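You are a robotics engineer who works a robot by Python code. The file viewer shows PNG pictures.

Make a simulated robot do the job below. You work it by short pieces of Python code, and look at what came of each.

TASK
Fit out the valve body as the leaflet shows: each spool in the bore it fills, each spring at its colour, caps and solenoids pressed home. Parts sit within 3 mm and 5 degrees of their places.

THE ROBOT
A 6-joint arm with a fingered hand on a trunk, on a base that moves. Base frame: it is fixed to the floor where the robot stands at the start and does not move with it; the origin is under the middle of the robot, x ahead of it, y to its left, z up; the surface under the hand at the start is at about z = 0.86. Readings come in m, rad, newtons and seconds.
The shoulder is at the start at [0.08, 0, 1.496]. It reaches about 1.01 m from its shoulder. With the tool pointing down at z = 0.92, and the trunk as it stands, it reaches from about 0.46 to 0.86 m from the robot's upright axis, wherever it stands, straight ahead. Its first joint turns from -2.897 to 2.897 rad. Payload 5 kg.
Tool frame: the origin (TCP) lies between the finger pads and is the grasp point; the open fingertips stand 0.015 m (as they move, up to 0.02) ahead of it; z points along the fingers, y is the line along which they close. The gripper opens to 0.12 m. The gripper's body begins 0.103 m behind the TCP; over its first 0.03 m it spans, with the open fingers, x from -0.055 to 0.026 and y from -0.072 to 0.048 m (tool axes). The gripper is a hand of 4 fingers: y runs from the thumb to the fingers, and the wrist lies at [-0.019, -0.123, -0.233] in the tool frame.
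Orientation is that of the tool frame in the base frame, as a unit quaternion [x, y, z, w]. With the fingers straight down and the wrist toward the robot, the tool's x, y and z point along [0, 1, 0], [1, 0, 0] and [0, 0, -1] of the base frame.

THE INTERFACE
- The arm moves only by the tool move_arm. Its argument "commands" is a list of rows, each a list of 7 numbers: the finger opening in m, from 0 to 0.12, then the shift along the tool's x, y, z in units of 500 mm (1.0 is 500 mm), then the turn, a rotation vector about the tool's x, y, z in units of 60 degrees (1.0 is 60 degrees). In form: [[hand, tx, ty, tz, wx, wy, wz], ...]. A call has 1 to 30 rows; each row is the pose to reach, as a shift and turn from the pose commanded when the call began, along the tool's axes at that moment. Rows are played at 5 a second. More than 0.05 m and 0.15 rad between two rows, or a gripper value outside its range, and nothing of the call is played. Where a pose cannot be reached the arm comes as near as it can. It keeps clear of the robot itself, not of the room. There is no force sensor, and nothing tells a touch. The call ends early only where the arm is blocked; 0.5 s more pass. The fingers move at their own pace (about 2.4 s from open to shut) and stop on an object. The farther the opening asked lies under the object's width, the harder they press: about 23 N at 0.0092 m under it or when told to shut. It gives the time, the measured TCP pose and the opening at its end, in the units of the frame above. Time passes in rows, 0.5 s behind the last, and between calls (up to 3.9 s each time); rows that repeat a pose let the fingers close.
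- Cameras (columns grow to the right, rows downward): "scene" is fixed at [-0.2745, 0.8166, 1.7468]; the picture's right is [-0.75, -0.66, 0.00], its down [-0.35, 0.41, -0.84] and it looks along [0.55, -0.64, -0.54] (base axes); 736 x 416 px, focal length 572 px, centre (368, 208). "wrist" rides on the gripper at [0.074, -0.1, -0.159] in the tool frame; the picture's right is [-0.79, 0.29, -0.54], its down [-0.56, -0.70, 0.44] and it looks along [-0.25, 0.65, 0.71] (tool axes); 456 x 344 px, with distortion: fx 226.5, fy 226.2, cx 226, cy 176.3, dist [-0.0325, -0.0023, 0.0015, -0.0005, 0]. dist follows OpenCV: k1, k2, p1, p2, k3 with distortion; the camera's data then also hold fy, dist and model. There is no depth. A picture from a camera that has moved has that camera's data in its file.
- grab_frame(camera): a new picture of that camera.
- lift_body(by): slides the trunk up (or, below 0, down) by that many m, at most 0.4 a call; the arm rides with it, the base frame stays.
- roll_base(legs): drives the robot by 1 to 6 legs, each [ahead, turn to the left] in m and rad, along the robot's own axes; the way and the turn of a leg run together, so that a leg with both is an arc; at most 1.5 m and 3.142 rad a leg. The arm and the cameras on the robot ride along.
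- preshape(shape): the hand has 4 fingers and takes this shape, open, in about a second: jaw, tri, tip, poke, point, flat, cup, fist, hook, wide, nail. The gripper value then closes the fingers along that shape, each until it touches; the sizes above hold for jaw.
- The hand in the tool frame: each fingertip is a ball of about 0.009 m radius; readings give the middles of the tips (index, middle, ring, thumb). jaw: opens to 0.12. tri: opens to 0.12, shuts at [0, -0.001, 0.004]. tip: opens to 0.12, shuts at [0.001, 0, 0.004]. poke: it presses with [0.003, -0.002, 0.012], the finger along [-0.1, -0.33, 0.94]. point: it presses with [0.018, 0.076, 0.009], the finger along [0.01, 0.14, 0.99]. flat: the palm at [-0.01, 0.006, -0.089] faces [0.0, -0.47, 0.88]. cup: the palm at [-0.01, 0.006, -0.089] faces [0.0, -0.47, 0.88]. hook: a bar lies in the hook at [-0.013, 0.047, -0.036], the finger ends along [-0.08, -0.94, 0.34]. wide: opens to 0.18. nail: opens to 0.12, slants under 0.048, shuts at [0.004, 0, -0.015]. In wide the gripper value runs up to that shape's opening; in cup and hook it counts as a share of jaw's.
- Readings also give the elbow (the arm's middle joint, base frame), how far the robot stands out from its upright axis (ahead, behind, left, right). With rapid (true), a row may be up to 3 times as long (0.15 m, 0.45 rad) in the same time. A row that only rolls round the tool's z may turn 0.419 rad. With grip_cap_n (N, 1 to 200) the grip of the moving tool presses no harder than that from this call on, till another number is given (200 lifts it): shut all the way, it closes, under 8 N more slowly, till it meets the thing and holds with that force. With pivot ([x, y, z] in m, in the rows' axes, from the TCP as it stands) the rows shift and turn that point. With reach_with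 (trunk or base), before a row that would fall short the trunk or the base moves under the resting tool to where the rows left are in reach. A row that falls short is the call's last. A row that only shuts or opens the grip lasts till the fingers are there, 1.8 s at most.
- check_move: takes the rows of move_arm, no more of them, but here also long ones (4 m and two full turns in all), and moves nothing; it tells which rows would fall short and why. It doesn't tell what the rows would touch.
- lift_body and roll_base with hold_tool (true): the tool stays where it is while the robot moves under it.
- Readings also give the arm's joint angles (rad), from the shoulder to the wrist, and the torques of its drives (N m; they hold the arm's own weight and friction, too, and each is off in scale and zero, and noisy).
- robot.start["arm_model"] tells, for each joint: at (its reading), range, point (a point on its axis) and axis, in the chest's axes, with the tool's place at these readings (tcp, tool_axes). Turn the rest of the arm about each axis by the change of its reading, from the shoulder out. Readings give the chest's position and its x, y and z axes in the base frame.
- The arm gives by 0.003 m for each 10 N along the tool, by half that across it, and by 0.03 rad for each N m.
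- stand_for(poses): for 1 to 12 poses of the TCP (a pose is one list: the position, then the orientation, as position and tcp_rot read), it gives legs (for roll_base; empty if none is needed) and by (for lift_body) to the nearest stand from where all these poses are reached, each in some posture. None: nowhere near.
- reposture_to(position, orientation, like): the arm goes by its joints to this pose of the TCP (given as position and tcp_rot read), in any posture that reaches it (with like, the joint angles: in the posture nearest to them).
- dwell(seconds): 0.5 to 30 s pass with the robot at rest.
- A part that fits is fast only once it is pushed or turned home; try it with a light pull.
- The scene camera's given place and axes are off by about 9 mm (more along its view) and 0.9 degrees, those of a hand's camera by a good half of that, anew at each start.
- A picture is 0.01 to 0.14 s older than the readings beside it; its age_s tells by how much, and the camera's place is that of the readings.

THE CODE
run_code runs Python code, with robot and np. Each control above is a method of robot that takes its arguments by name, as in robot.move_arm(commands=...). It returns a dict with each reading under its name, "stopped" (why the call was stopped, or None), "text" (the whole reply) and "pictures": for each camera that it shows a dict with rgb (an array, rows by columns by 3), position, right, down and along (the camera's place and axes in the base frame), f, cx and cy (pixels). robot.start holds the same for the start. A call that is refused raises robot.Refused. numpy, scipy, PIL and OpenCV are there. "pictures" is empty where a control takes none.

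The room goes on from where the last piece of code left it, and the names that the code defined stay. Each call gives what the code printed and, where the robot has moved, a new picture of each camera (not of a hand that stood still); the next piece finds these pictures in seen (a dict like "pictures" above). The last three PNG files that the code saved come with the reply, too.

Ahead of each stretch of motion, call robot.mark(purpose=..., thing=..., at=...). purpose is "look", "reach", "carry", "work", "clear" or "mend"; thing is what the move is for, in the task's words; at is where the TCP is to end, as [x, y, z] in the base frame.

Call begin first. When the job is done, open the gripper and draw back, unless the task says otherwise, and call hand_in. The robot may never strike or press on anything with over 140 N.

Request:
begin()

```text
The code runs in /workdir/runs/start0.
time: 0.0
position: [0.6777, -0.2242, 1.1882]
tcp_rot: [0.707, 0.707, 0.0, 0.0]
width: 0.1198
shape: jaw
fingertips: [[0.0077, 0.0682, 0.004], [-0.0136, 0.0689, 0.0049], [-0.0351, 0.069, -0.0001], [-0.0005, -0.0689, 0.0023]]
joint angles: [0.473, 0.649, 0.0, 1.754, 0.284, -1.805, -0.319]
joint torques: [-1.47, 24.67, 0.01, 8.89, 0.83, 1.28, -0.34]
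elbow: [0.3266, -0.1227, 1.1955]
trunk travel left (down, up): [-0.775, 0.065]
robot x, y, heading: [0.0036, -0.0013, 0.004]
stands out: [0.771, 0.296, 0.338, 0.338]
chest position: [0.0, 0.0005, 1.4962]
chest axes: [[1.0, 0.0, -0.0001], [0.0, 1.0, 0.0001], [0.0001, -0.0001, 1.0]]
at 0 s; pictures: scene, wrist
```

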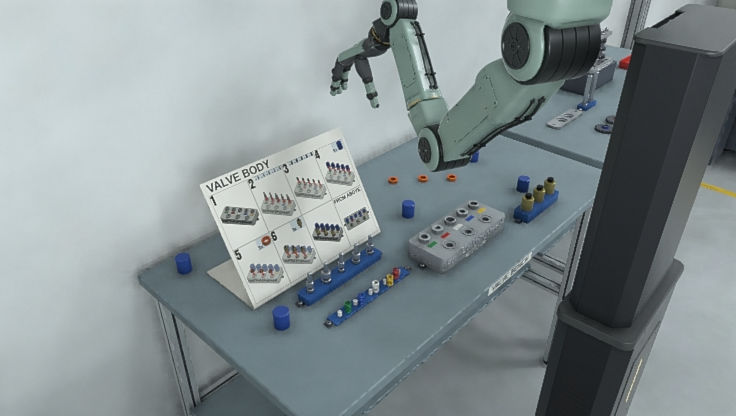

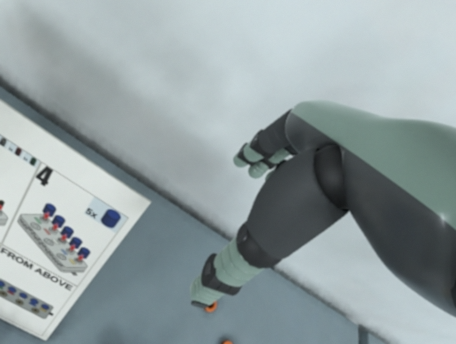

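```python
import numpy as np, cv2
from PIL import Image
s=robot.start
print(s.keys())
for k,v in s.items():
    if k not in('pictures',): print(k, v)
for c,p in s['pictures'].items():
    print(c,{k:(v if k!='rgb' else v.shape) for k,v in p.items()})
im=s['pictures']['scene']['rgb']
def crop(im,x0,y0,x1,y1,k,name):
    Image.fromarray(im[y0:y1,x0:x1]).resize(((x1-x0)*k,(y1-y0)*k),Image.BICUBIC).save(name)
crop(im,190,120,400,320,6,'a.png')
crop(im,380,140,580,290,7,'b.png')
crop(im,260,230,430,340,8,'c.png')
```

```text
dict_keys(['stopped', 'text', 'time', 'position', 'tcp_rot', 'width', 'shape', 'fingertips', 'joint angles', 'joint torques', 'elbow', 'trunk travel left (down, up)', 'robot x, y, heading', 'stands out', 'chest position', 'chest axes', 'pictures', 'arm_model'])
stopped None
text time: 0.0
position: [0.6777, -0.2242, 1.1882]
tcp_rot: [0.707, 0.707, 0.0, 0.0]
width: 0.1198
shape: jaw
fingertips: [[0.0077, 0.0682, 0.004], [-0.0136, 0.0689, 0.0049], [-0.0351, 0.069, -0.0001], [-0.0005, -0.0689, 0.0023]]
joint angles: [0.473, 0.649, 0.0, 1.754, 0.284, -1.805, -0.319]
joint torques: [-1.47, 24.67, 0.01, 8.89, 0.83, 1.28, -0.34]
elbow: [0.3266, -0.1227, 1.1955]
trunk travel left (down, up): [-0.775, 0.065]
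robot x, y, heading: [0.0036, -0.0013, 0.004]
stands out: [0.771, 0.296, 0.338, 0.338]
chest position: [0.0, 0.0005, 1.4962]
chest axes: [[1.0, 0.0, -0.0001], [0.0, 1.0, 0.0001], [0.0001, -0.0001, 1.0]]
time 0.0
position [0.6777, -0.2242, 1.1882]
tcp_rot [0.707, 0.707, 0.0, 0.0]
width 0.1198
shape jaw
fingertips [[0.0077, 0.0682, 0.004], [-0.0136, 0.0689, 0.0049], [-0.0351, 0.069, -0.0001], [-0.0005, -0.0689, 0.0023]]
joint angles [0.473, 0.649, 0.0, 1.754, 0.284, -1.805, -0.319]
joint torques [-1.47, 24.67, 0.01, 8.89, 0.83, 1.28, -0.34]
elbow [0.3266, -0.1227, 1.1955]
trunk travel left (down, up) [-0.775, 0.065]
robot x, y, heading [0.0036, -0.0013, 0.004]
stands out [0.771, 0.296, 0.338, 0.338]
chest position [0.0, 0.0005, 1.4962]
chest axes [[1.0, 0.0, -0.0001], [0.0, 1.0, 0.0001], [0.0001, -0.0001, 1.0]]
arm_model {'at': [0.47246, 0.64979, 0.0, 1.75475, 0.28501, -1.80415, -0.31992], 'range': [[-2.86234, 2.86234], [-1.15192, 2.16421], [0.0, 0.0], [0.03491, 2.56563], [-2.86234, 2.86234], [-2.00713, 2.00713], [-3.00197, 3.00197]], 'point': [[0.0798, 0.0001, 0.1051], [0.0798, 0.0001, 0.0001], [0.1456, -0.0335, -0.0972], [0.3266, -0.126, -0.3006], [0.4172, -0.1723, -0.2461], [0.5555, -0.243, -0.075], [0.5977, -0.243, -0.1309]], 'axis': [[0.0001, -0.0001, -1.0], [-0.4551, -0.8904, 0.0], [0.0, 0.0, 0.0], [-0.4551, -0.8904, 0.0], [0.5984, -0.3058, 0.7405], [-0.2513, -0.9493, -0.1889], [0.6018, -0.0004, -0.7987]], 'slides': [False, False, False, False, False, False, False], 'tcp': [0.6785, -0.2237, -0.308], 'tool_axes': [[0.0001, 1.0, -0.0004], [1.0, -0.0001, 0.0], [0.0, -0.0004, -1.0]]}
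scene {'position': array([-0.2745,  0.8166,  1.7468]), 'right': array([-0.7549, -0.6559,  0.    ]), 'down': array([-0.3525,  0.4057, -0.8433]), 'along': array([ 0.5531, -0.6366, -0.5374]), 'f': 571.5, 'cx': 368.0, 'cy': 208.0, 'age_s': 0.035, 'rgb': (416, 736, 3)}
wrist {'position': array([ 0.5771, -0.1496,  1.347 ]), 'right': array([ 0.2886, -0.7888,  0.5426]), 'down': array([-0.7005, -0.5603, -0.442 ]), 'along': array([ 0.6527, -0.2524, -0.7143]), 'f': 226.5, 'cx': 226.0, 'cy': 176.3, 'fy': 226.2, 'dist': array([-0.0325, -0.0023,  0.0015, -0.0005,  0.    ]), 'model': 'radial', 'age_s': 0.028, 'rgb': (344, 456, 3)}
at 0 s; pictures: a.png, b.png, c.png
```

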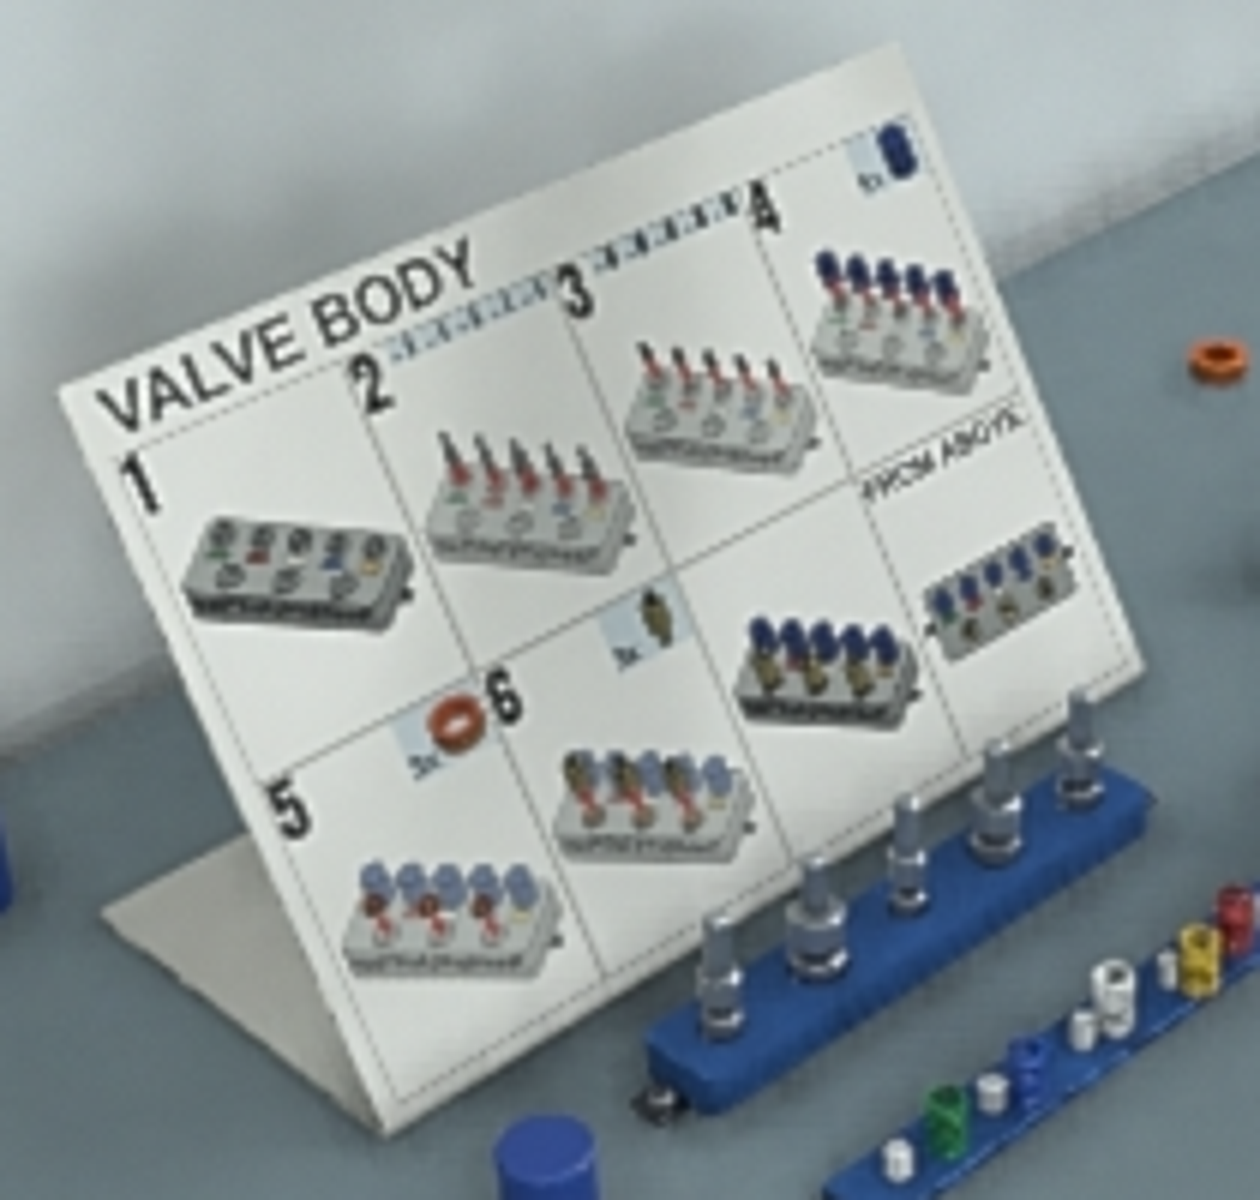

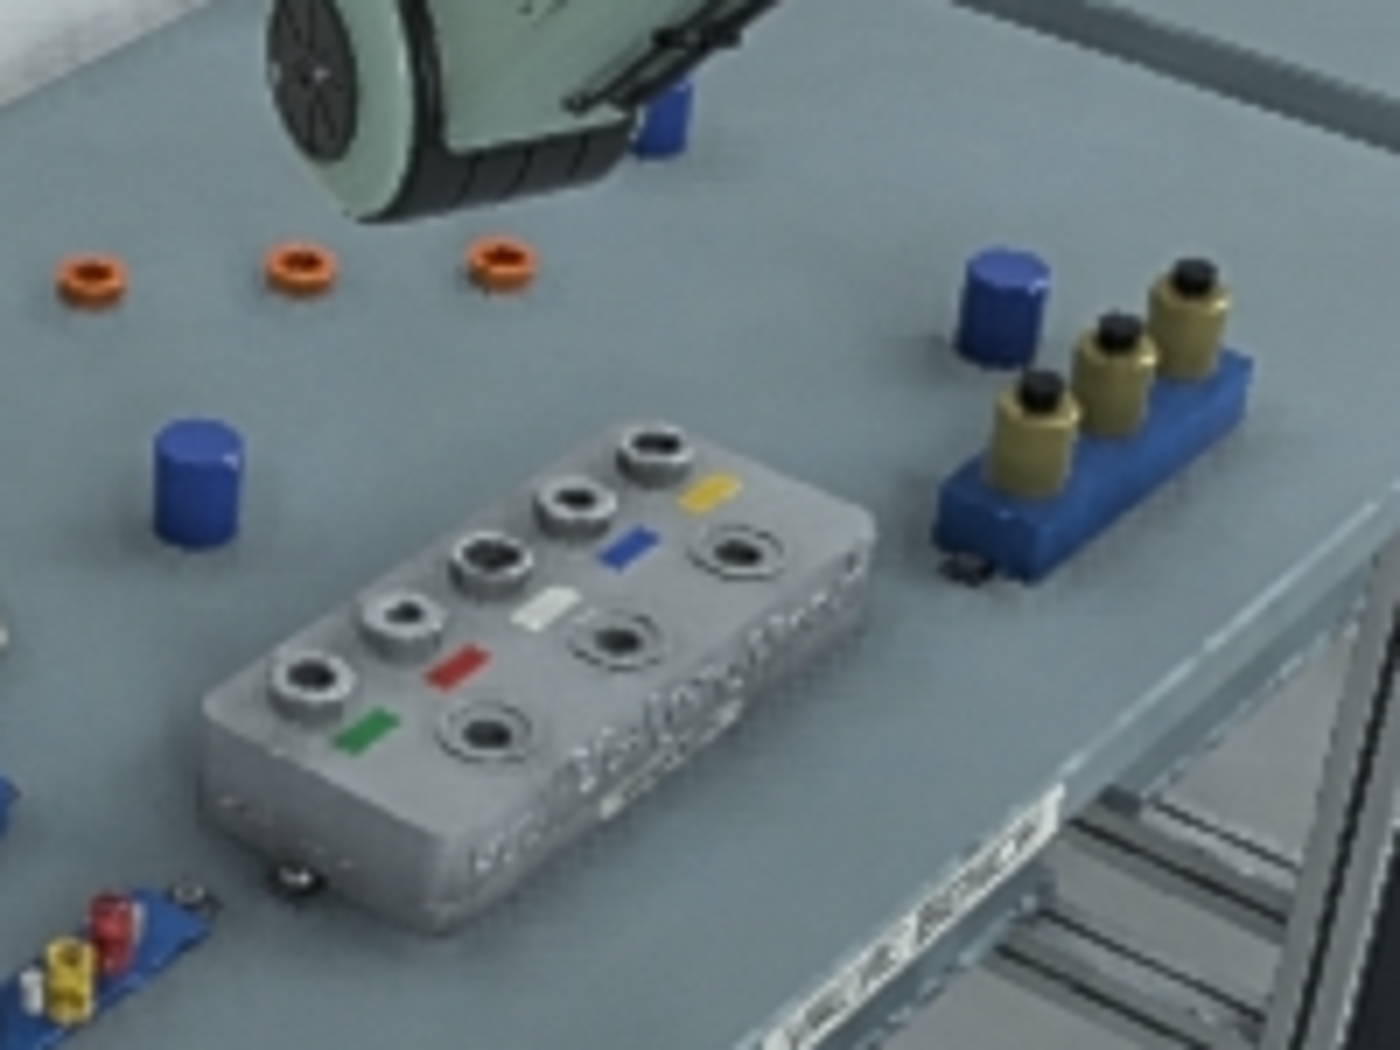

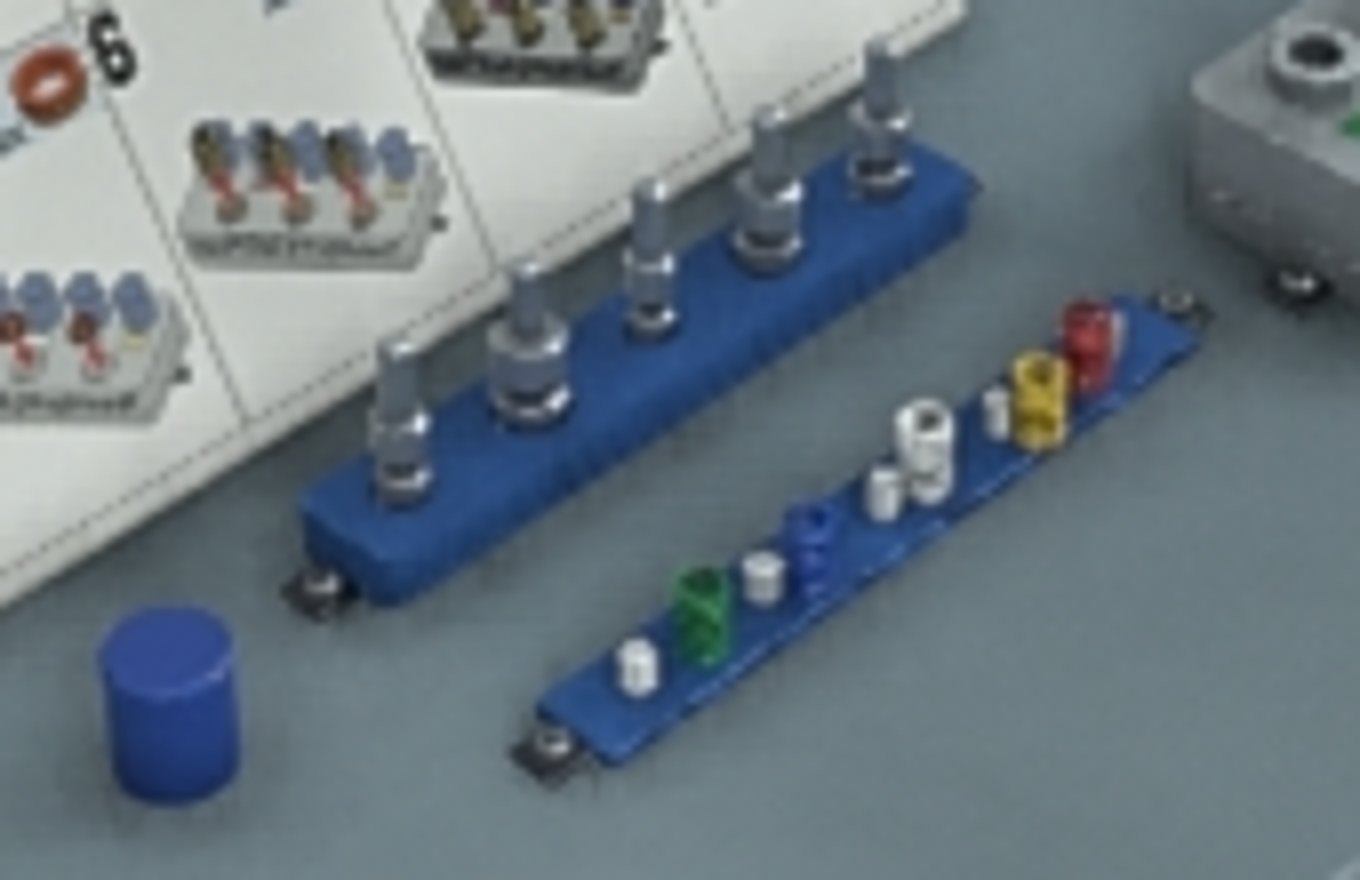

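```python
from scipy.spatial.transform import Rotation as R
np.set_printoptions(precision=4,suppress=True,linewidth=160)
def ray(p,u,v):
    if 'dist' in p:
        K=np.array([[p['f'],0,p['cx']],[0,p['fy'],p['cy']],[0,0,1]])
        x,y=cv2.undistortPoints(np.array([[[u,v]]],float),K,np.array(p['dist']))[0,0]
    else:
        x,y=(u-p['cx'])/p['f'],(v-p['cy'])/p['f']
    d=np.array(p['right'])*x+np.array(p['down'])*y+np.array(p['along'])
    return np.array(p['position']),d/np.linalg.norm(d)
def onz(p,u,v,z):
    o,d=ray(p,u,v); return o+d*(z-o[2])/d[2]
def proj(p,X):
    X=np.atleast_2d(X)-np.array(p['position'])
    c=np.stack([X@p['right'],X@p['down'],X@p['along']],1)
    x,y=c[:,0]/c[:,2],c[:,1]/c[:,2]
    if 'dist' in p:
        k1,k2,p1,p2,k3=p['dist']; r2=x*x+y*y; a=1+k1*r2+k2*r2*r2+k3*r2**3
        x,y=x*a+2*p1*x*y+p2*(r2+2*x*x), y*a+p1*(r2+2*y*y)+2*p2*x*y
        return np.stack([p['f']*x+p['cx'],p['fy']*y+p['cy']],1)
    return np.stack([p['f']*x+p['cx'],p['f']*y+p['cy']],1)
S0=s['pictures']['scene']; W0=s['pictures']['wrist']
def B(x,y): return (380+x/7,140+y/7)
def C(x,y): return (260+x/8,230+y/8)
def A(x,y): return (190+x/6,120+y/6)
for n,uv,z in [('ring1',B(92,285),.863),('ring2',B(300,272),.863),('ring3',B(502,267),.863),('capA',B(196,525),.86),('capB',B(997,345),.86),('capC',B(658,140),.86),('capD',C(176,760),.86),('capE',(185,269),.86),
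  ('bodycorner',B(440,935),.86),('bodyfoot',B(295,885),.86),('bore g',B(312,678),.905),('bore r',B(402,613),.905),('bore w',B(490,555),.905),('bore b',B(575,498),.905),('bore y',B(655,445),.905),
  ('s1',B(487,735),.9),('s2',B(618,640),.9),('s3',B(738,552),.9),
  ('sol1',B(1030,480),.88),('sol3',B(1185,365),.88),
  ('spool1',C(403,490),.88),('spool5',C(880,180),.88),('spr g',C(703,650),.863),('spr r',C(1088,380),.863),
  ('leaf bl',A(385,1135),.86),('leaf br',A(1143,668),.86),('tablecorner',(137,277),.86),('table front',(490,285),.86),('table front2',(600,195),.86),('tf3',(350,410),.86)]:
    print(n,onz(S0,*uv,z))
print(onz(W0,211,307,.863),onz(W0,227,343,.863))
Image.fromarray(S0['rgb']).resize((1472,832),Image.BICUBIC).save('a.png')
Image.fromarray(W0['rgb']).resize((456*3,344*3),Image.BICUBIC).save('b.png')
```

```text
ring1 [ 0.6797 -0.4009  0.863 ]
ring2 [ 0.6168 -0.4709  0.863 ]
ring3 [ 0.5512 -0.5339  0.863 ]
capA [ 0.5285 -0.2804  0.86  ]
capB [ 0.3529 -0.6222  0.86  ]
capC [ 0.5669 -0.6894  0.86  ]
capD [0.468  0.2485 0.86  ]
capE [0.7957 0.2749 0.86  ]
bodycorner [ 0.3041 -0.1287  0.86  ]
bodyfoot [ 0.3591 -0.118   0.86  ]
bore g [ 0.394  -0.1719  0.905 ]
bore r [ 0.3934 -0.2275  0.905 ]
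bore w [ 0.3907 -0.2814  0.905 ]
bore b [ 0.3883 -0.3364  0.905 ]
bore y [ 0.3858 -0.39    0.905 ]
s1 [ 0.3299 -0.1903  0.9   ]
s2 [ 0.3268 -0.2717  0.9   ]
s3 [ 0.3242 -0.3519  0.9   ]
sol1 [ 0.2771 -0.5021  0.88  ]
sol3 [ 0.2709 -0.6268  0.88  ]
spool1 [0.4842 0.1453 0.88  ]
spool5 [ 0.4772 -0.0563  0.88  ]
spr g [0.3867 0.1244 0.863 ]
spr r [ 0.3791 -0.0388  0.863 ]
leaf bl [0.5534 0.2559 0.86  ]
leaf br [ 0.5353 -0.1672  0.86  ]
tablecorner [0.8571 0.3692 0.86  ]
table front [ 0.1947 -0.1668  0.86  ]
table front2 [ 0.1613 -0.7442  0.86  ]
tf3 [0.2056 0.315  0.86  ]
[ 0.6852 -0.4023  0.863 ] [ 0.6373 -0.4632  0.863 ]
at 0 s; pictures: a.png, b.png
```

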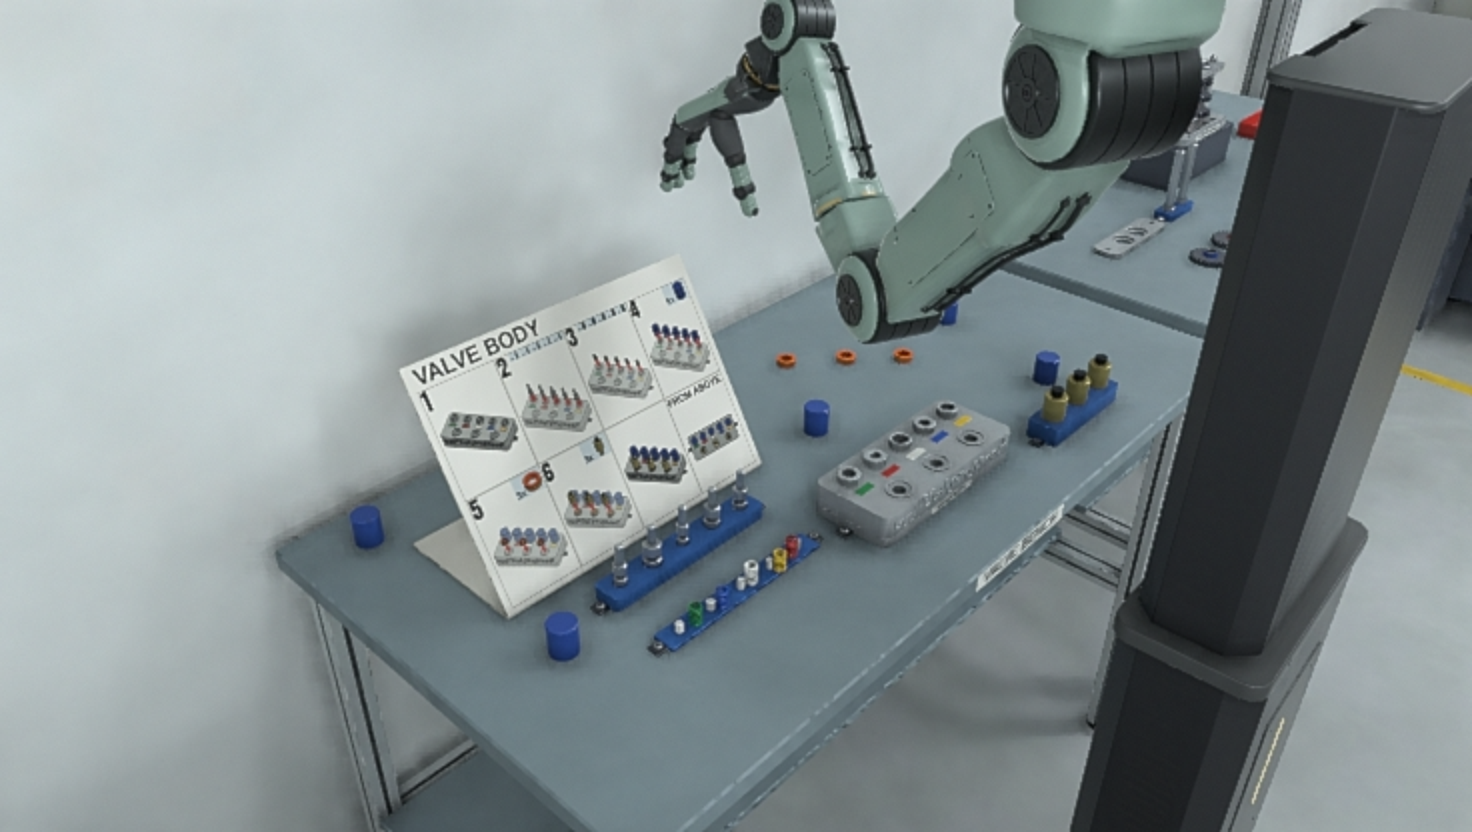

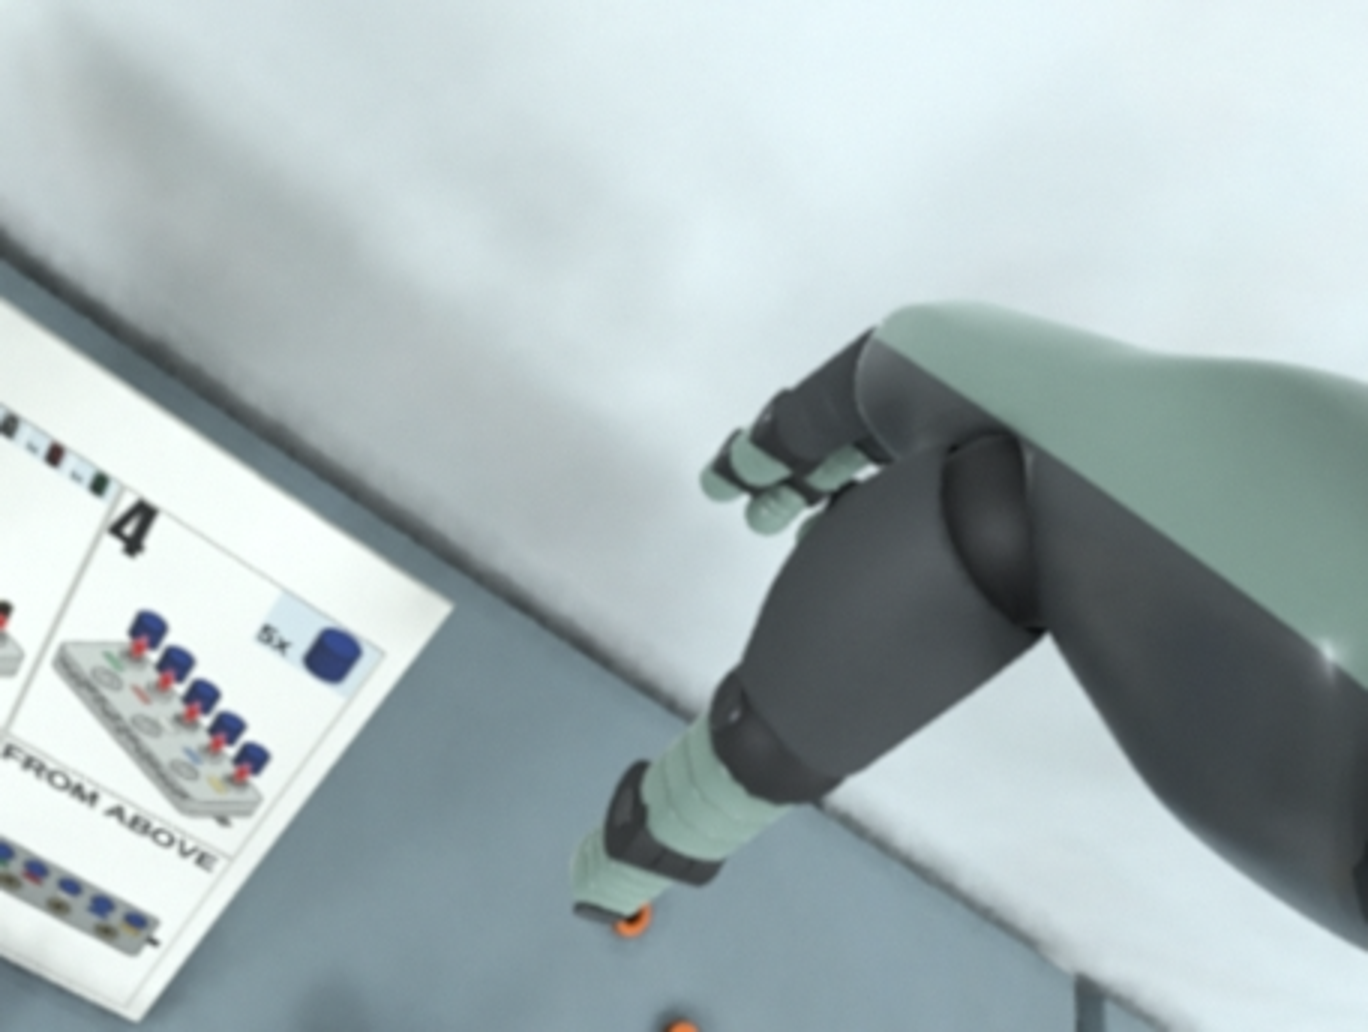

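```python
import time
am=s['arm_model']
Q0=np.array(am['at']); PT=np.array(am['point']); AX=np.array(am['axis']); RG=np.array(am['range'])
T0p=np.array(am['tcp']); T0R=np.array(am['tool_axes']).T
JI=[0,1,3,4,5,6]
def fk(q,full=False):
    Rm=np.eye(3); t=np.zeros(3); pts=[]
    for i in range(7):
        pts.append(Rm@PT[i]+t)
        if i==2: continue
        r=R.from_rotvec(AX[i]/np.linalg.norm(AX[i])*(q[i]-Q0[i])).as_matrix()
        t=Rm@(PT[i]-r@PT[i])+t; Rm=Rm@r
    if full: return Rm@T0p+t,Rm@T0R,np.array(pts)
    return Rm@T0p+t,Rm@T0R
from scipy.optimize import least_squares
def ik(p,Rt,q0,chest=(0,0,1.4962),hd=0):
    Rc=R.from_euler('z',hd).as_matrix()
    pl=Rc.T@(np.array(p)-np.array(chest)); Rl=Rc.T@Rt
    def f(x):
        q=np.zeros(7); q[JI]=x
        a,b=fk(q); return np.r_[a-pl,0.3*R.from_matrix(b@Rl.T).as_rotvec()]
    x0=np.clip(np.array(q0)[JI],RG[JI,0]+1e-3,RG[JI,1]-1e-3)
    r=least_squares(f,x0,bounds=(RG[JI,0],RG[JI,1]))
    q=np.zeros(7); q[JI]=r.x
    return q,np.linalg.norm(r.fun)
RD=np.array([[0,1,0],[1,0,0],[0,0,-1.]]).T
def Ryaw(deg): return R.from_euler('z',deg,degrees=True).as_matrix()@RD
tg={'spool1':(.484,.145,.93),'spool5':(.477,-.056,.93),'sprg':(.387,.124,.88),'sprr':(.379,-.039,.88),'boreg':(.394,-.172,.93),'borey':(.386,-.39,.93),'boreg_hi':(.394,-.172,1.02),'s1':(.33,-.19,.91),'s1hi':(.33,-.19,1.0),'sol3':(.271,-.627,.91),'capB':(.353,-.622,.88),'capC':(.567,-.689,.88),'capE':(.796,.275,.88),'ring1':(.68,-.40,.87),'ring3':(.55,-.534,.87)}
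for ch in [(0,0,1.4962),(0,0,1.55),(-.15,0,1.4962),(-.2,0,1.4962),(-.15,0,1.40)]:
    print(ch)
    for n,p in tg.items():
        out=[]
        for yw in (-90,-60,-30,0,30,60,90):
            q,e=ik(p,Ryaw(yw),Q0,ch)
            m=np.min(np.minimum(q-RG[:,0],RG[:,1]-q)[JI])
            out.append('%5.2f'%m if e<1e-3 else '  -- ')
        q,e=ik(p,Ryaw(0),Q0,ch)
        print('%9s'%n,' '.join(out),q[JI].round(2))
```

```text
(0, 0, 1.4962)
   spool1   --   0.12  0.43  0.50  0.52  0.50  0.22 [-0.42 -0.16  2.06 -0.26 -1.31  0.41]
   spool5  0.07  0.39  0.44  0.45  0.51  0.22   --  [ 0.27 -0.22  2.12  0.17 -1.27 -0.27]
     sprg   --   0.14  0.50  0.45  0.46  0.54  0.29 [-0.52 -0.42  2.12 -0.33 -1.14  0.57]
     sprr  0.12  0.48  0.41  0.41  0.49  0.28  0.01 [ 0.32 -0.49  2.16  0.22 -1.06 -0.37]
    boreg  0.27  0.38  0.35  0.42  0.28  0.00   --  [ 0.79 -0.25  2.14  0.45 -1.42 -0.75]
    borey  0.57  0.66  0.67  0.44  0.20   --    --  [ 1.15  0.18  1.68  0.58 -1.56 -1.06]
 boreg_hi  0.04  0.16  0.14  0.21  0.06   --    --  [ 0.79 -0.17  2.35  0.44 -1.69 -0.62]
       s1  0.41  0.34  0.34  0.42  0.22   --    --  [ 1.03 -0.33  2.14  0.54 -1.46 -0.99]
     s1hi  0.17  0.10  0.11  0.20  0.00   --    --  [ 1.03 -0.26  2.37  0.55 -1.71 -0.84]
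     sol3  0.91  0.93  0.78  0.52   --    --    --  [ 1.47  0.82  0.55  0.66 -1.35 -1.61]
     capB  1.00  1.06  0.83   --    --    --    --  [ 1.34  0.95  0.21  0.72 -1.09 -1.66]
     capC   --    --    --    --    --    --    --  [ 1.07  1.    0.21  0.7  -0.79 -1.44]
     capE   --    --    --   0.17   --    --    --  [-0.41  0.94  0.21 -0.44 -0.59  0.71]
    ring1   --   0.75  0.77  0.37   --    --    --  [ 0.72  0.83  0.41  0.58 -0.81 -1.03]
    ring3  0.69  0.87  0.74   --    --    --    --  [ 1.01  0.93  0.21  0.71 -0.88 -1.4 ]
(0, 0, 1.55)
   spool1   --   0.24  0.56  0.64  0.66  0.63  0.35 [-0.42 -0.18  1.92 -0.27 -1.16  0.45]
   spool5  0.19  0.53  0.59  0.59  0.64  0.34  0.09 [ 0.27 -0.24  1.97  0.18 -1.11 -0.3 ]
     sprg  0.01  0.27  0.63  0.61  0.62  0.70  0.41 [-0.52 -0.41  1.95 -0.36 -0.99  0.63]
     sprr  0.24  0.61  0.57  0.58  0.65  0.40  0.13 [ 0.32 -0.47  1.99  0.24 -0.91 -0.41]
    boreg  0.40  0.52  0.50  0.57  0.41  0.13   --  [ 0.79 -0.27  2.    0.46 -1.27 -0.82]
    borey  0.71  0.80  0.82  0.57  0.32  0.13  0.03 [ 1.15  0.17  1.54  0.59 -1.44 -1.15]
 boreg_hi  0.18  0.28  0.26  0.33  0.19   --    --  [ 0.79 -0.23  2.23  0.44 -1.52 -0.7 ]
       s1  0.54  0.50  0.50  0.58  0.34  0.07   --  [ 1.03 -0.33  1.99  0.56 -1.33 -1.07]
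     s1hi  0.32  0.24  0.24  0.33  0.13   --    --  [ 1.03 -0.31  2.24  0.54 -1.56 -0.93]
     sol3  1.07  1.07  0.80   --    --    --    --  [ 1.46  0.91  0.21  0.71 -1.13 -1.78]
     capB  0.84  0.83  0.50   --    --    --    --  [ 1.33  0.88  0.21  0.74 -0.99 -1.71]
     capC   --    --    --    --    --    --    --  [ 1.07  0.94  0.21  0.73 -0.72 -1.49]
     capE   --    --    --    --    --    --    --  [-0.4   0.87  0.21 -0.5  -0.49  0.78]
    ring1   --   0.17  0.33   --    --    --    --  [ 0.71  0.85  0.21  0.69 -0.63 -1.19]
    ring3   --   0.55  0.17   --    --    --    --  [ 1.    0.86  0.21  0.75 -0.78 -1.46]
(-0.15, 0, 1.4962)
   spool1  0.11  0.31  0.57  0.77  0.76  0.58  0.36 [-0.28  0.18  1.68 -0.18 -1.24  0.29]
   spool5  0.20  0.47  0.71  0.77  0.62  0.39  0.19 [ 0.18  0.14  1.73  0.11 -1.24 -0.18]
     sprg  0.06  0.31  0.62  0.73  0.77  0.61  0.34 [-0.3  -0.07  1.83 -0.2  -1.14  0.33]
     sprr  0.20  0.50  0.69  0.69  0.68  0.40  0.16 [ 0.18 -0.12  1.88  0.12 -1.12 -0.19]
    boreg  0.27  0.56  0.66  0.68  0.46  0.21  0.00 [ 0.51  0.04  1.85  0.31 -1.33 -0.5 ]
    borey  0.57  0.77  0.80  0.65  0.44  0.32   --  [ 0.89  0.38  1.39  0.5  -1.36 -0.89]
 boreg_hi  0.07  0.32  0.47  0.43  0.24  0.02   --  [ 0.51  0.12  2.04  0.3  -1.58 -0.42]
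       s1  0.33  0.62  0.58  0.65  0.41  0.15   --  [ 0.65 -0.07  1.92  0.38 -1.32 -0.64]
     s1hi  0.12  0.39  0.37  0.43  0.20   --    --  [ 0.65 -0.    2.12  0.37 -1.58 -0.54]
     sol3  0.96  0.99  0.78   --    --    --    --  [ 1.24  0.99  0.21  0.7  -1.06 -1.55]
     capB  0.36  0.57   --    --    --    --    --  [ 1.12  0.97  0.21  0.71 -0.91 -1.48]
     capC   --    --    --    --    --    --    --  [ 0.91  1.02  0.21  0.67 -0.64 -1.29]
     capE   --    --    --    --    --    --    --  [-0.33  0.99  0.21 -0.4  -0.47  0.61]
    ring1   --    --    --    --    --    --    --  [ 0.57  0.97  0.21  0.55 -0.55 -0.93]
    ring3   --    --    --    --    --    --    --  [ 0.82  0.97  0.21  0.66 -0.69 -1.21]
(-0.2, 0, 1.4962)
   spool1  0.24  0.40  0.64  0.82  0.81  0.64  0.46 [-0.26  0.3   1.51 -0.16 -1.19  0.27]
   spool5  0.28  0.52  0.75  0.81  0.68  0.48  0.32 [ 0.16  0.26  1.57  0.1  -1.19 -0.16]
     sprg  0.14  0.37  0.66  0.86  0.86  0.64  0.39 [-0.27  0.04  1.7  -0.18 -1.13  0.29]
     sprr  0.24  0.53  0.81  0.81  0.72  0.46  0.23 [ 0.15  0.    1.75  0.1  -1.12 -0.17]
    boreg  0.30  0.57  0.76  0.72  0.52  0.29  0.11 [ 0.46  0.15  1.72  0.28 -1.29 -0.45]
    borey  0.60  0.80  0.86  0.73  0.55   --    --  [ 0.82  0.47  1.25  0.48 -1.28 -0.85]
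 boreg_hi  0.11  0.35  0.50  0.48  0.31  0.10   --  [ 0.46  0.22  1.91  0.27 -1.53 -0.38]
       s1  0.33  0.63  0.69  0.72  0.48  0.22  0.03 [ 0.57  0.03  1.81  0.34 -1.29 -0.57]
     s1hi  0.13  0.39  0.49  0.47  0.26  0.03   --  [ 0.57  0.09  2.01  0.33 -1.54 -0.48]
     sol3  0.76  0.84  0.59   --    --    --    --  [ 1.17  1.    0.21  0.7  -0.99 -1.49]
     capB   --    --    --    --    --    --    --  [ 1.06  0.97  0.21  0.7  -0.85 -1.42]
     capC   --    --    --    --    --    --    --  [ 0.87  1.03  0.21  0.65 -0.59 -1.24]
     capE   --    --    --    --    --    --    --  [-0.31  1.    0.21 -0.39 -0.44  0.59]
    ring1   --    --    --    --    --    --    --  [ 0.53  0.98  0.21  0.51 -0.51 -0.87]
    ring3   --    --    --    --    --    --    --  [ 0.77  0.98  0.21  0.64 -0.63 -1.16]
(-0.15, 0, 1.4)
   spool1   --   0.11  0.34  0.50  0.50  0.36  0.16 [-0.28  0.26  1.87 -0.17 -1.5   0.24]
   spool5  0.01  0.25  0.45  0.50  0.38  0.19   --  [ 0.18  0.21  1.93  0.11 -1.51 -0.15]
     sprg   --   0.10  0.38  0.50  0.53  0.37  0.13 [-0.3  -0.02  2.07 -0.18 -1.42  0.27]
     sprr   --   0.27  0.46  0.45  0.43  0.18   --  [ 0.18 -0.07  2.11  0.11 -1.41 -0.16]
    boreg  0.06  0.31  0.46  0.41  0.23  0.01   --  [ 0.51  0.13  2.05  0.3  -1.59 -0.41]
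    borey  0.34  0.52  0.54  0.42  0.23  0.06  0.00 [ 0.89  0.43  1.6   0.49 -1.58 -0.77]
 boreg_hi   --   0.07  0.18  0.16  0.03   --    --  [ 0.51  0.26  2.18  0.31 -1.85 -0.33]
       s1  0.10  0.37  0.36  0.41  0.19   --    --  [ 0.65  0.    2.13  0.37 -1.59 -0.53]
     s1hi   --   0.11  0.20  0.15   --    --    --  [ 0.65  0.14  2.29  0.39 -1.86 -0.43]
     sol3  0.70  0.78  0.72  0.62   --    --    --  [ 1.25  0.89  0.69  0.62 -1.39 -1.3 ]
     capB  0.84  0.95  0.80   --    --    --    --  [ 1.13  1.09  0.21  0.66 -1.07 -1.39]
     capC   --    --    --    --    --    --    --  [ 0.92  1.12  0.21  0.62 -0.75 -1.21]
     capE   --    --    --    --    --    --    --  [-0.33  1.1   0.21 -0.33 -0.6   0.53]
    ring1   --    --    --    --    --    --    --  [ 0.58  1.08  0.21  0.48 -0.7  -0.84]
    ring3   --    --    --    --    --    --    --  [ 0.83  1.08  0.21  0.6  -0.84 -1.12]
at 0 s; pictures: none, as the robot has not moved
```

```python
from scipy.spatial.transform import Slerp
CMD={'p':np.array(s['position']),'R':RD.copy(),'w':0.12}
def rows_for(poses):
    out=[]
    for p,Rm,w in poses:
        d=CMD['R'].T@(np.array(p)-CMD['p'])/0.5
        rv=R.from_matrix(CMD['R'].T@Rm).as_rotvec()/(np.pi/3)
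        out.append([float(w)]+[float(x) for x in d]+[float(x) for x in rv])
    return out
def chk(p,Rm):
    r=robot.check_move(commands=rows_for([(p,Rm,CMD['w'])]))
    return r['text']
for n,p in tg.items():
    print(n,chk(p,Ryaw(0 if p[1]>-0.3 else -35)))
```

```text
spool1 every row is in reach
fingertips at the last pose, as now bent (base frame): [[0.553, 0.153, 0.925], [0.554, 0.131, 0.924], [0.554, 0.109, 0.929], [0.416, 0.145, 0.927]]
spool5 every row is in reach
fingertips at the last pose, as now bent (base frame): [[0.546, -0.048, 0.925], [0.547, -0.07, 0.925], [0.547, -0.092, 0.93], [0.409, -0.056, 0.928]]
sprg would fall short: row 1 (row 1: the arm would meet the robot's body; short by 0.123 m and 0.0 rad; no clear posture reaches the last pose from here; it does with the base -0.1 m ahead and 0.0 to the left; it does with the tool turned by [0.0, 0.262, 0.0] rad about the base axes; with reach_with the robot looks for a place from which the rows are in reach)
fingertips at the last pose, as now bent (base frame): [[0.456, 0.132, 0.875], [0.457, 0.11, 0.874], [0.457, 0.088, 0.879], [0.319, 0.124, 0.877]]
sprr would fall short: row 1 (row 1: the arm would meet the robot's body; short by 0.097 m and 0.0 rad; no clear posture reaches the last pose from here; it does with the base -0.1 m ahead and 0.0 to the left; it does with the tool turned by [0.0, 0.524, 0.0] rad about the base axes; with reach_with the robot looks for a place from which the rows are in reach)
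fingertips at the last pose, as now bent (base frame): [[0.448, -0.031, 0.876], [0.449, -0.053, 0.875], [0.449, -0.075, 0.88], [0.311, -0.039, 0.878]]
boreg every row is in reach
fingertips at the last pose, as now bent (base frame): [[0.463, -0.164, 0.926], [0.464, -0.186, 0.925], [0.464, -0.208, 0.93], [0.326, -0.172, 0.928]]
borey every row is in reach
fingertips at the last pose, as now bent (base frame): [[0.447, -0.422, 0.926], [0.435, -0.441, 0.925], [0.423, -0.459, 0.93], [0.33, -0.35, 0.928]]
boreg_hi every row is in reach
fingertips at the last pose, as now bent (base frame): [[0.463, -0.164, 1.016], [0.464, -0.186, 1.015], [0.464, -0.208, 1.02], [0.326, -0.172, 1.018]]
s1 every row is in reach
fingertips at the last pose, as now bent (base frame): [[0.399, -0.182, 0.906], [0.4, -0.204, 0.905], [0.4, -0.226, 0.91], [0.262, -0.19, 0.908]]
s1hi every row is in reach
fingertips at the last pose, as now bent (base frame): [[0.399, -0.182, 0.996], [0.4, -0.204, 0.995], [0.4, -0.226, 1.0], [0.262, -0.19, 0.998]]
sol3 every row is in reach
fingertips at the last pose, as now bent (base frame): [[0.332, -0.659, 0.906], [0.32, -0.678, 0.905], [0.308, -0.696, 0.91], [0.215, -0.587, 0.908]]
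capB every row is in reach
fingertips at the last pose, as now bent (base frame): [[0.414, -0.654, 0.876], [0.402, -0.673, 0.875], [0.39, -0.691, 0.88], [0.297, -0.582, 0.878]]
capC would fall short: row 1 (row 1: the arm is stretched; short by 0.113 m and 0.122 rad; the last pose is in reach with the trunk moved by -0.25 m; with reach_with the robot looks for a place from which the rows are in reach)
fingertips at the last pose, as now bent (base frame): [[0.628, -0.721, 0.876], [0.616, -0.74, 0.875], [0.604, -0.758, 0.88], [0.511, -0.649, 0.878]]
capE every row is in reach
fingertips at the last pose, as now bent (base frame): [[0.865, 0.283, 0.875], [0.866, 0.261, 0.874], [0.866, 0.239, 0.879], [0.728, 0.275, 0.877]]
ring1 every row is in reach
fingertips at the last pose, as now bent (base frame): [[0.741, -0.432, 0.866], [0.729, -0.451, 0.865], [0.717, -0.469, 0.87], [0.624, -0.36, 0.868]]
ring3 every row is in reach
fingertips at the last pose, as now bent (base frame): [[0.611, -0.566, 0.866], [0.599, -0.585, 0.865], [0.587, -0.603, 0.87], [0.494, -0.494, 0.868]]
at 0 s; pictures: scene, wrist
```

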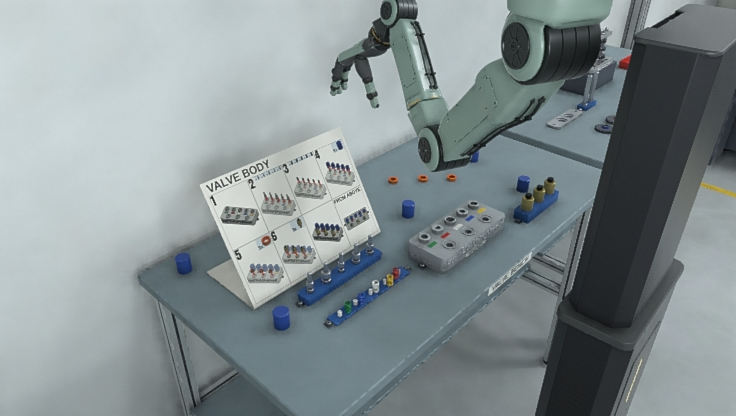

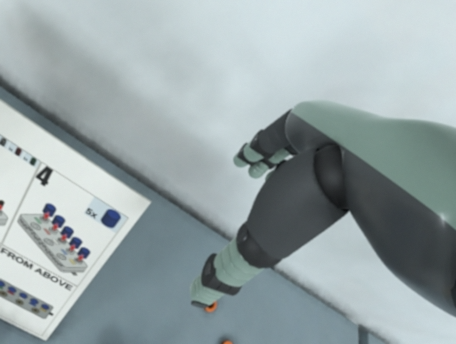

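```python
def quat(Rm): return [float(x) for x in R.from_matrix(Rm).as_quat()]
P=[list(p)+quat(Ryaw(y)) for p,y in [((.484,.145,.93),0),((.484,.145,1.0),0),((.477,-.056,1.0),0),((.375,.124,.875),0),((.37,-.039,.875),0),((.37,-.039,1.0),0),((.37,.04,.875),0),((.37,.04,1.0),0),((.394,-.172,1.02),0),((.386,-.39,.92),0),((.34,0,1.0),0)]]
r=robot.stand_for(poses=P); print(r['text'])
```

```text
legs: [[0.0, 0.464], [-0.1677, 0.0], [0.0, -0.464]]
by: 0.0
at 0 s; pictures: scene, wrist
```

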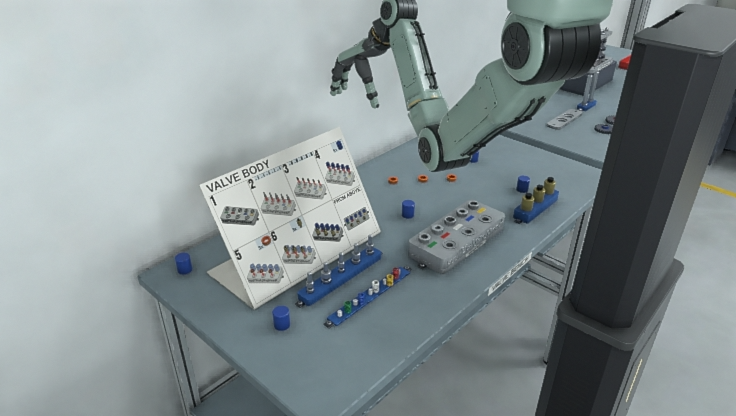

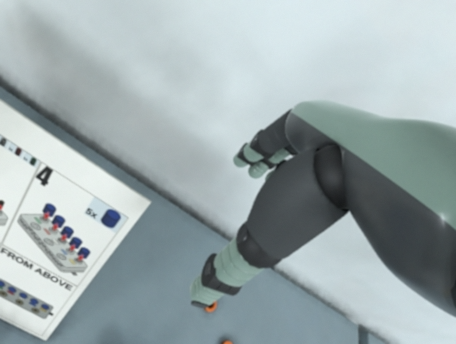

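```python
LOG=[]
def keep(r,tag):
    e={k:r[k] for k in r if k not in('text',)}
    e['tag']=tag; e['cmd']=(CMD['p'].copy(),CMD['R'].copy(),CMD['w'])
    LOG.append(e); return e
def rep(r):
    Rm=R.from_quat(r['tcp_rot']).as_matrix()
    print('t',r['time'],'stopped',r['stopped'],'pos',r['position'],'err mm',((np.array(r['position'])-CMD['p'])*1000).round(1),'rot err deg',np.degrees(R.from_matrix(Rm@CMD['R'].T).as_rotvec()).round(2),'w',r['width'])
keep(s,'start')
robot.mark(purpose='reach',thing='spools',at=[0.508,-0.224,1.188])
r=robot.roll_base(legs=[[-0.17,0.0]])
print(r['text'])
r=robot.preshape(shape='tri')
print(r['text'])
```

```text
time: 2.1
position: [0.5092, -0.2235, 1.1873]
tcp_rot: [0.707, 0.707, 0.0, 0.0]
width: 0.1199
shape: jaw
fingertips: [[0.0077, 0.0682, 0.004], [-0.0136, 0.0689, 0.0049], [-0.0351, 0.069, -0.0001], [-0.0005, -0.0689, 0.0023]]
joint angles: [0.473, 0.649, 0.0, 1.756, 0.284, -1.805, -0.319]
joint torques: [-1.36, 24.7, -0.13, 8.89, 0.79, 1.26, -0.34]
elbow: [0.156, -0.1274, 1.1927]
trunk travel left (down, up): [-0.775, 0.065]
robot x, y, heading: [-0.1697, -0.0039, 0.002]
stands out: [0.772, 0.296, 0.338, 0.338]
chest position: [-0.1694, -0.0011, 1.4952]
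chest axes: [[1.0, 0.0013, -0.0009], [-0.0013, 1.0, 0.0001], [0.0009, -0.0001, 1.0]]
time: 3.0
position: [0.5063, -0.2225, 1.1883]
tcp_rot: [0.707, 0.707, 0.0, 0.0]
width: 0.1186
shape: tri
fingertips: [[0.0108, 0.068, 0.004], [-0.0105, 0.0687, 0.0053], [-0.0328, -0.0089, -0.0591], [0.0002, -0.0699, 0.0025]]
joint angles: [0.473, 0.649, 0.0, 1.756, 0.284, -1.805, -0.319]
joint torques: [-1.73, 24.15, -0.01, 8.83, 0.82, 1.3, -0.37]
elbow: [0.156, -0.1274, 1.1927]
trunk travel left (down, up): [-0.775, 0.065]
robot x, y, heading: [-0.1696, -0.0039, 0.002]
stands out: [0.77, 0.296, 0.338, 0.338]
chest position: [-0.1719, -0.0001, 1.4955]
chest axes: [[1.0, 0.0013, 0.0003], [-0.0013, 1.0, 0.0001], [-0.0003, -0.0001, 1.0]]
at 3 s; pictures: scene, wrist
```

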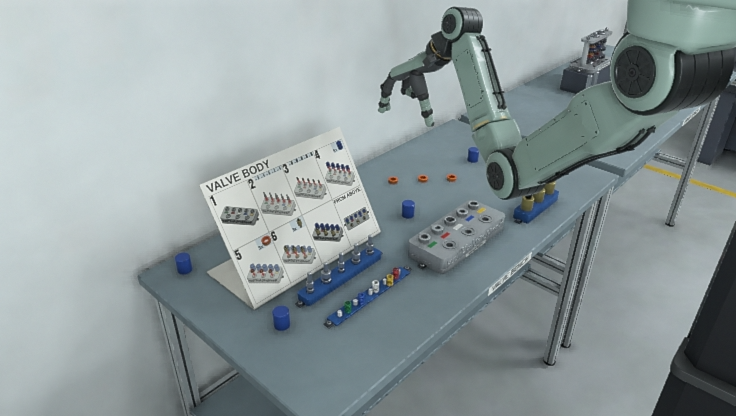

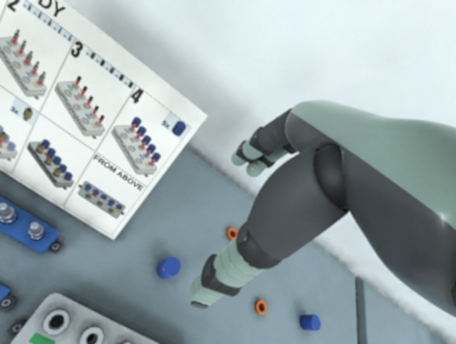

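```python
r=robot.grab_frame(camera='wrist'); print(r['text']); W1=keep(r,'w1')
p=r['pictures']['wrist']
Rt=R.from_quat(r['tcp_rot']).as_matrix()
CT=Rt.T@(p['position']-np.array(r['position'])); CR=Rt.T@np.stack([p['right'],p['down'],p['along']],1)
print(CT,CR)
def wcam(pos,Rm,ct=None,cr=None):
    ct=CT if ct is None else ct; cr=CR if cr is None else cr
    M=Rm@cr
    return {'position':np.array(pos)+Rm@ct,'right':M[:,0],'down':M[:,1],'along':M[:,2],'f':226.5,'fy':226.2,'cx':226.0,'cy':176.3,'dist':np.array([-0.0325,-0.0023,0.0015,-0.0005,0.])}
pts=np.array([[.394,-.172,.905],[.393,-.2275,.905],[.391,-.281,.905],[.388,-.336,.905],[.386,-.39,.905],[.33,-.19,.9],[.327,-.272,.9],[.324,-.352,.9],[.484,.145,.9],[.477,-.056,.9],[.387,.124,.87],[.379,-.039,.87]])
for pos,yw in [((.38,-.36,1.03),-20),((.36,-.36,1.0),-20),((.38,-.36,1.0),0),((.36,-.28,1.0),-30),((.40,-.2,1.0),0),((.42,-.1,1.0),0)]:
    print(pos,yw,proj(wcam(pos,Ryaw(yw)),pts).round(0).tolist())
print(onz(p,57,320,.905),onz(p,92,338,.905),onz(p,168,268,.875),onz(p,36,233,.9))
```

```text
taken
Traceback (most recent call last):
  File "code7", line 4, in <module>
    Rt=R.from_quat(r['tcp_rot']).as_matrix()
                   ~^^^^^^^^^^^
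KeyError: 'tcp_rot'
at 3 s; pictures: none, as the robot has not moved
```

```python
print(r.keys()); p=r['pictures']['wrist']; print({k:v for k,v in p.items() if k!='rgb'})
print({k:v for k,v in seen['wrist'].items() if k!='rgb'})
print(repr(W0['right'][0]),repr(W0['position'][0]))
Rt=RD
CT=Rt.T@(W0['position']-np.array(s['position'])); CR=Rt.T@np.stack([W0['right'],W0['down'],W0['along']],1)
print(CT,CR)
print(Rt.T@(p['position']-np.array([0.5063,-0.2225,1.1883])),Rt.T@np.stack([p['right'],p['down'],p['along']],1))
def wcam(pos,Rm,ct=None,cr=None):
    ct=CT if ct is None else ct; cr=CR if cr is None else cr
    M=Rm@cr
    return {'position':np.array(pos)+Rm@ct,'right':M[:,0],'down':M[:,1],'along':M[:,2],'f':226.5,'fy':226.2,'cx':226.0,'cy':176.3,'dist':np.array([-0.0325,-0.0023,0.0015,-0.0005,0.])}
pts=np.array([[.394,-.172,.905],[.393,-.2275,.905],[.391,-.281,.905],[.388,-.336,.905],[.386,-.39,.905],[.33,-.19,.9],[.327,-.272,.9],[.324,-.352,.9],[.484,.145,.9],[.477,-.056,.9],[.387,.124,.87],[.379,-.039,.87]])
for pos,yw in [((.38,-.36,1.03),-20),((.36,-.36,1.0),-20),((.38,-.36,1.0),0),((.36,-.28,1.0),-30),((.40,-.2,1.0),0),((.42,-.1,1.0),0)]:
    print(pos,yw,proj(wcam(pos,Ryaw(yw)),pts).round(0).tolist())
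print(onz(p,57,320,.905),onz(p,92,338,.905),onz(p,168,268,.875),onz(p,36,233,.9))
Image.fromarray(p['rgb']).resize((456*3,344*3),Image.BICUBIC).save('b.png')
```

```text
dict_keys(['stopped', 'text', 'taken', 'pictures'])
{'position': array([ 0.4057, -0.1503,  1.3459]), 'right': array([ 0.29  , -0.7885,  0.5425]), 'down': array([-0.6995, -0.5615, -0.4422]), 'along': array([ 0.6531, -0.2513, -0.7143]), 'f': 226.5, 'cx': 226.0, 'cy': 176.3, 'fy': 226.2, 'dist': array([-0.0325, -0.0023,  0.0015, -0.0005,  0.    ]), 'model': 'radial', 'age_s': 0.023}
{'position': array([ 0.4057, -0.1503,  1.3459]), 'right': array([ 0.29  , -0.7885,  0.5425]), 'down': array([-0.6995, -0.5615, -0.4422]), 'along': array([ 0.6531, -0.2513, -0.7143]), 'f': 226.5, 'cx': 226.0, 'cy': 176.3, 'fy': 226.2, 'dist': array([-0.0325, -0.0023,  0.0015, -0.0005,  0.    ]), 'model': 'radial', 'age_s': 0.023}
np.float64(0.2886) np.float64(0.5771)
[ 0.0746 -0.1006 -0.1588] [[-0.7888 -0.5603 -0.2524]
 [ 0.2886 -0.7005  0.6527]
 [-0.5426  0.442   0.7143]]
[ 0.0722 -0.1006 -0.1576] [[-0.7885 -0.5615 -0.2513]
 [ 0.29   -0.6995  0.6531]
 [-0.5425  0.4422  0.7143]]
(0.38, -0.36, 1.03) -20 [[-8.0, 209.0], [57.0, 222.0], [110.0, 233.0], [157.0, 243.0], [196.0, 251.0], [-18.0, 283.0], [84.0, 295.0], [160.0, 302.0], [836.0, 350.0], [-100.0, 106.0], [2274.0, 322.0], [-166.0, 201.0]]
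(0.36, -0.36, 1.0) -20 [[-4.0, 177.0], [65.0, 194.0], [120.0, 208.0], [167.0, 221.0], [207.0, 230.0], [-15.0, 254.0], [93.0, 270.0], [172.0, 280.0], [1442.0, 605.0], [-98.0, 71.0], [3850.0, 667.0], [-169.0, 167.0]]
(0.38, -0.36, 1.0) 0 [[38.0, 146.0], [86.0, 177.0], [129.0, 204.0], [169.0, 231.0], [206.0, 255.0], [-0.0, 205.0], [82.0, 253.0], [153.0, 293.0], [-111.0, -37.0], [4.0, 49.0], [-132.0, 38.0], [-90.0, 99.0]]
(0.36, -0.28, 1.0) -30 [[81.0, 215.0], [138.0, 219.0], [183.0, 222.0], [220.0, 225.0], [251.0, 227.0], [94.0, 284.0], [177.0, 279.0], [235.0, 274.0], [1045.0, 342.0], [-47.0, 125.0], [1518.0, 119.0], [-103.0, 237.0]]
(0.4, -0.2, 1.0) 0 [[161.0, 240.0], [201.0, 264.0], [235.0, 285.0], [267.0, 305.0], [296.0, 322.0], [144.0, 307.0], [210.0, 341.0], [265.0, 368.0], [-39.0, 31.0], [112.0, 138.0], [-105.0, 103.0], [37.0, 198.0]]
(0.42, -0.1, 1.0) 0 [[226.0, 296.0], [260.0, 315.0], [290.0, 332.0], [318.0, 349.0], [343.0, 363.0], [219.0, 365.0], [275.0, 391.0], [321.0, 412.0], [26.0, 92.0], [172.0, 192.0], [-32.0, 173.0], [110.0, 260.0]]
[ 0.3967 -0.1538  0.905 ] [ 0.3937 -0.2095  0.905 ] [ 0.5392 -0.2765  0.875 ] [ 0.4829 -0.0526  0.9   ]
at 3 s; pictures: b.png
```

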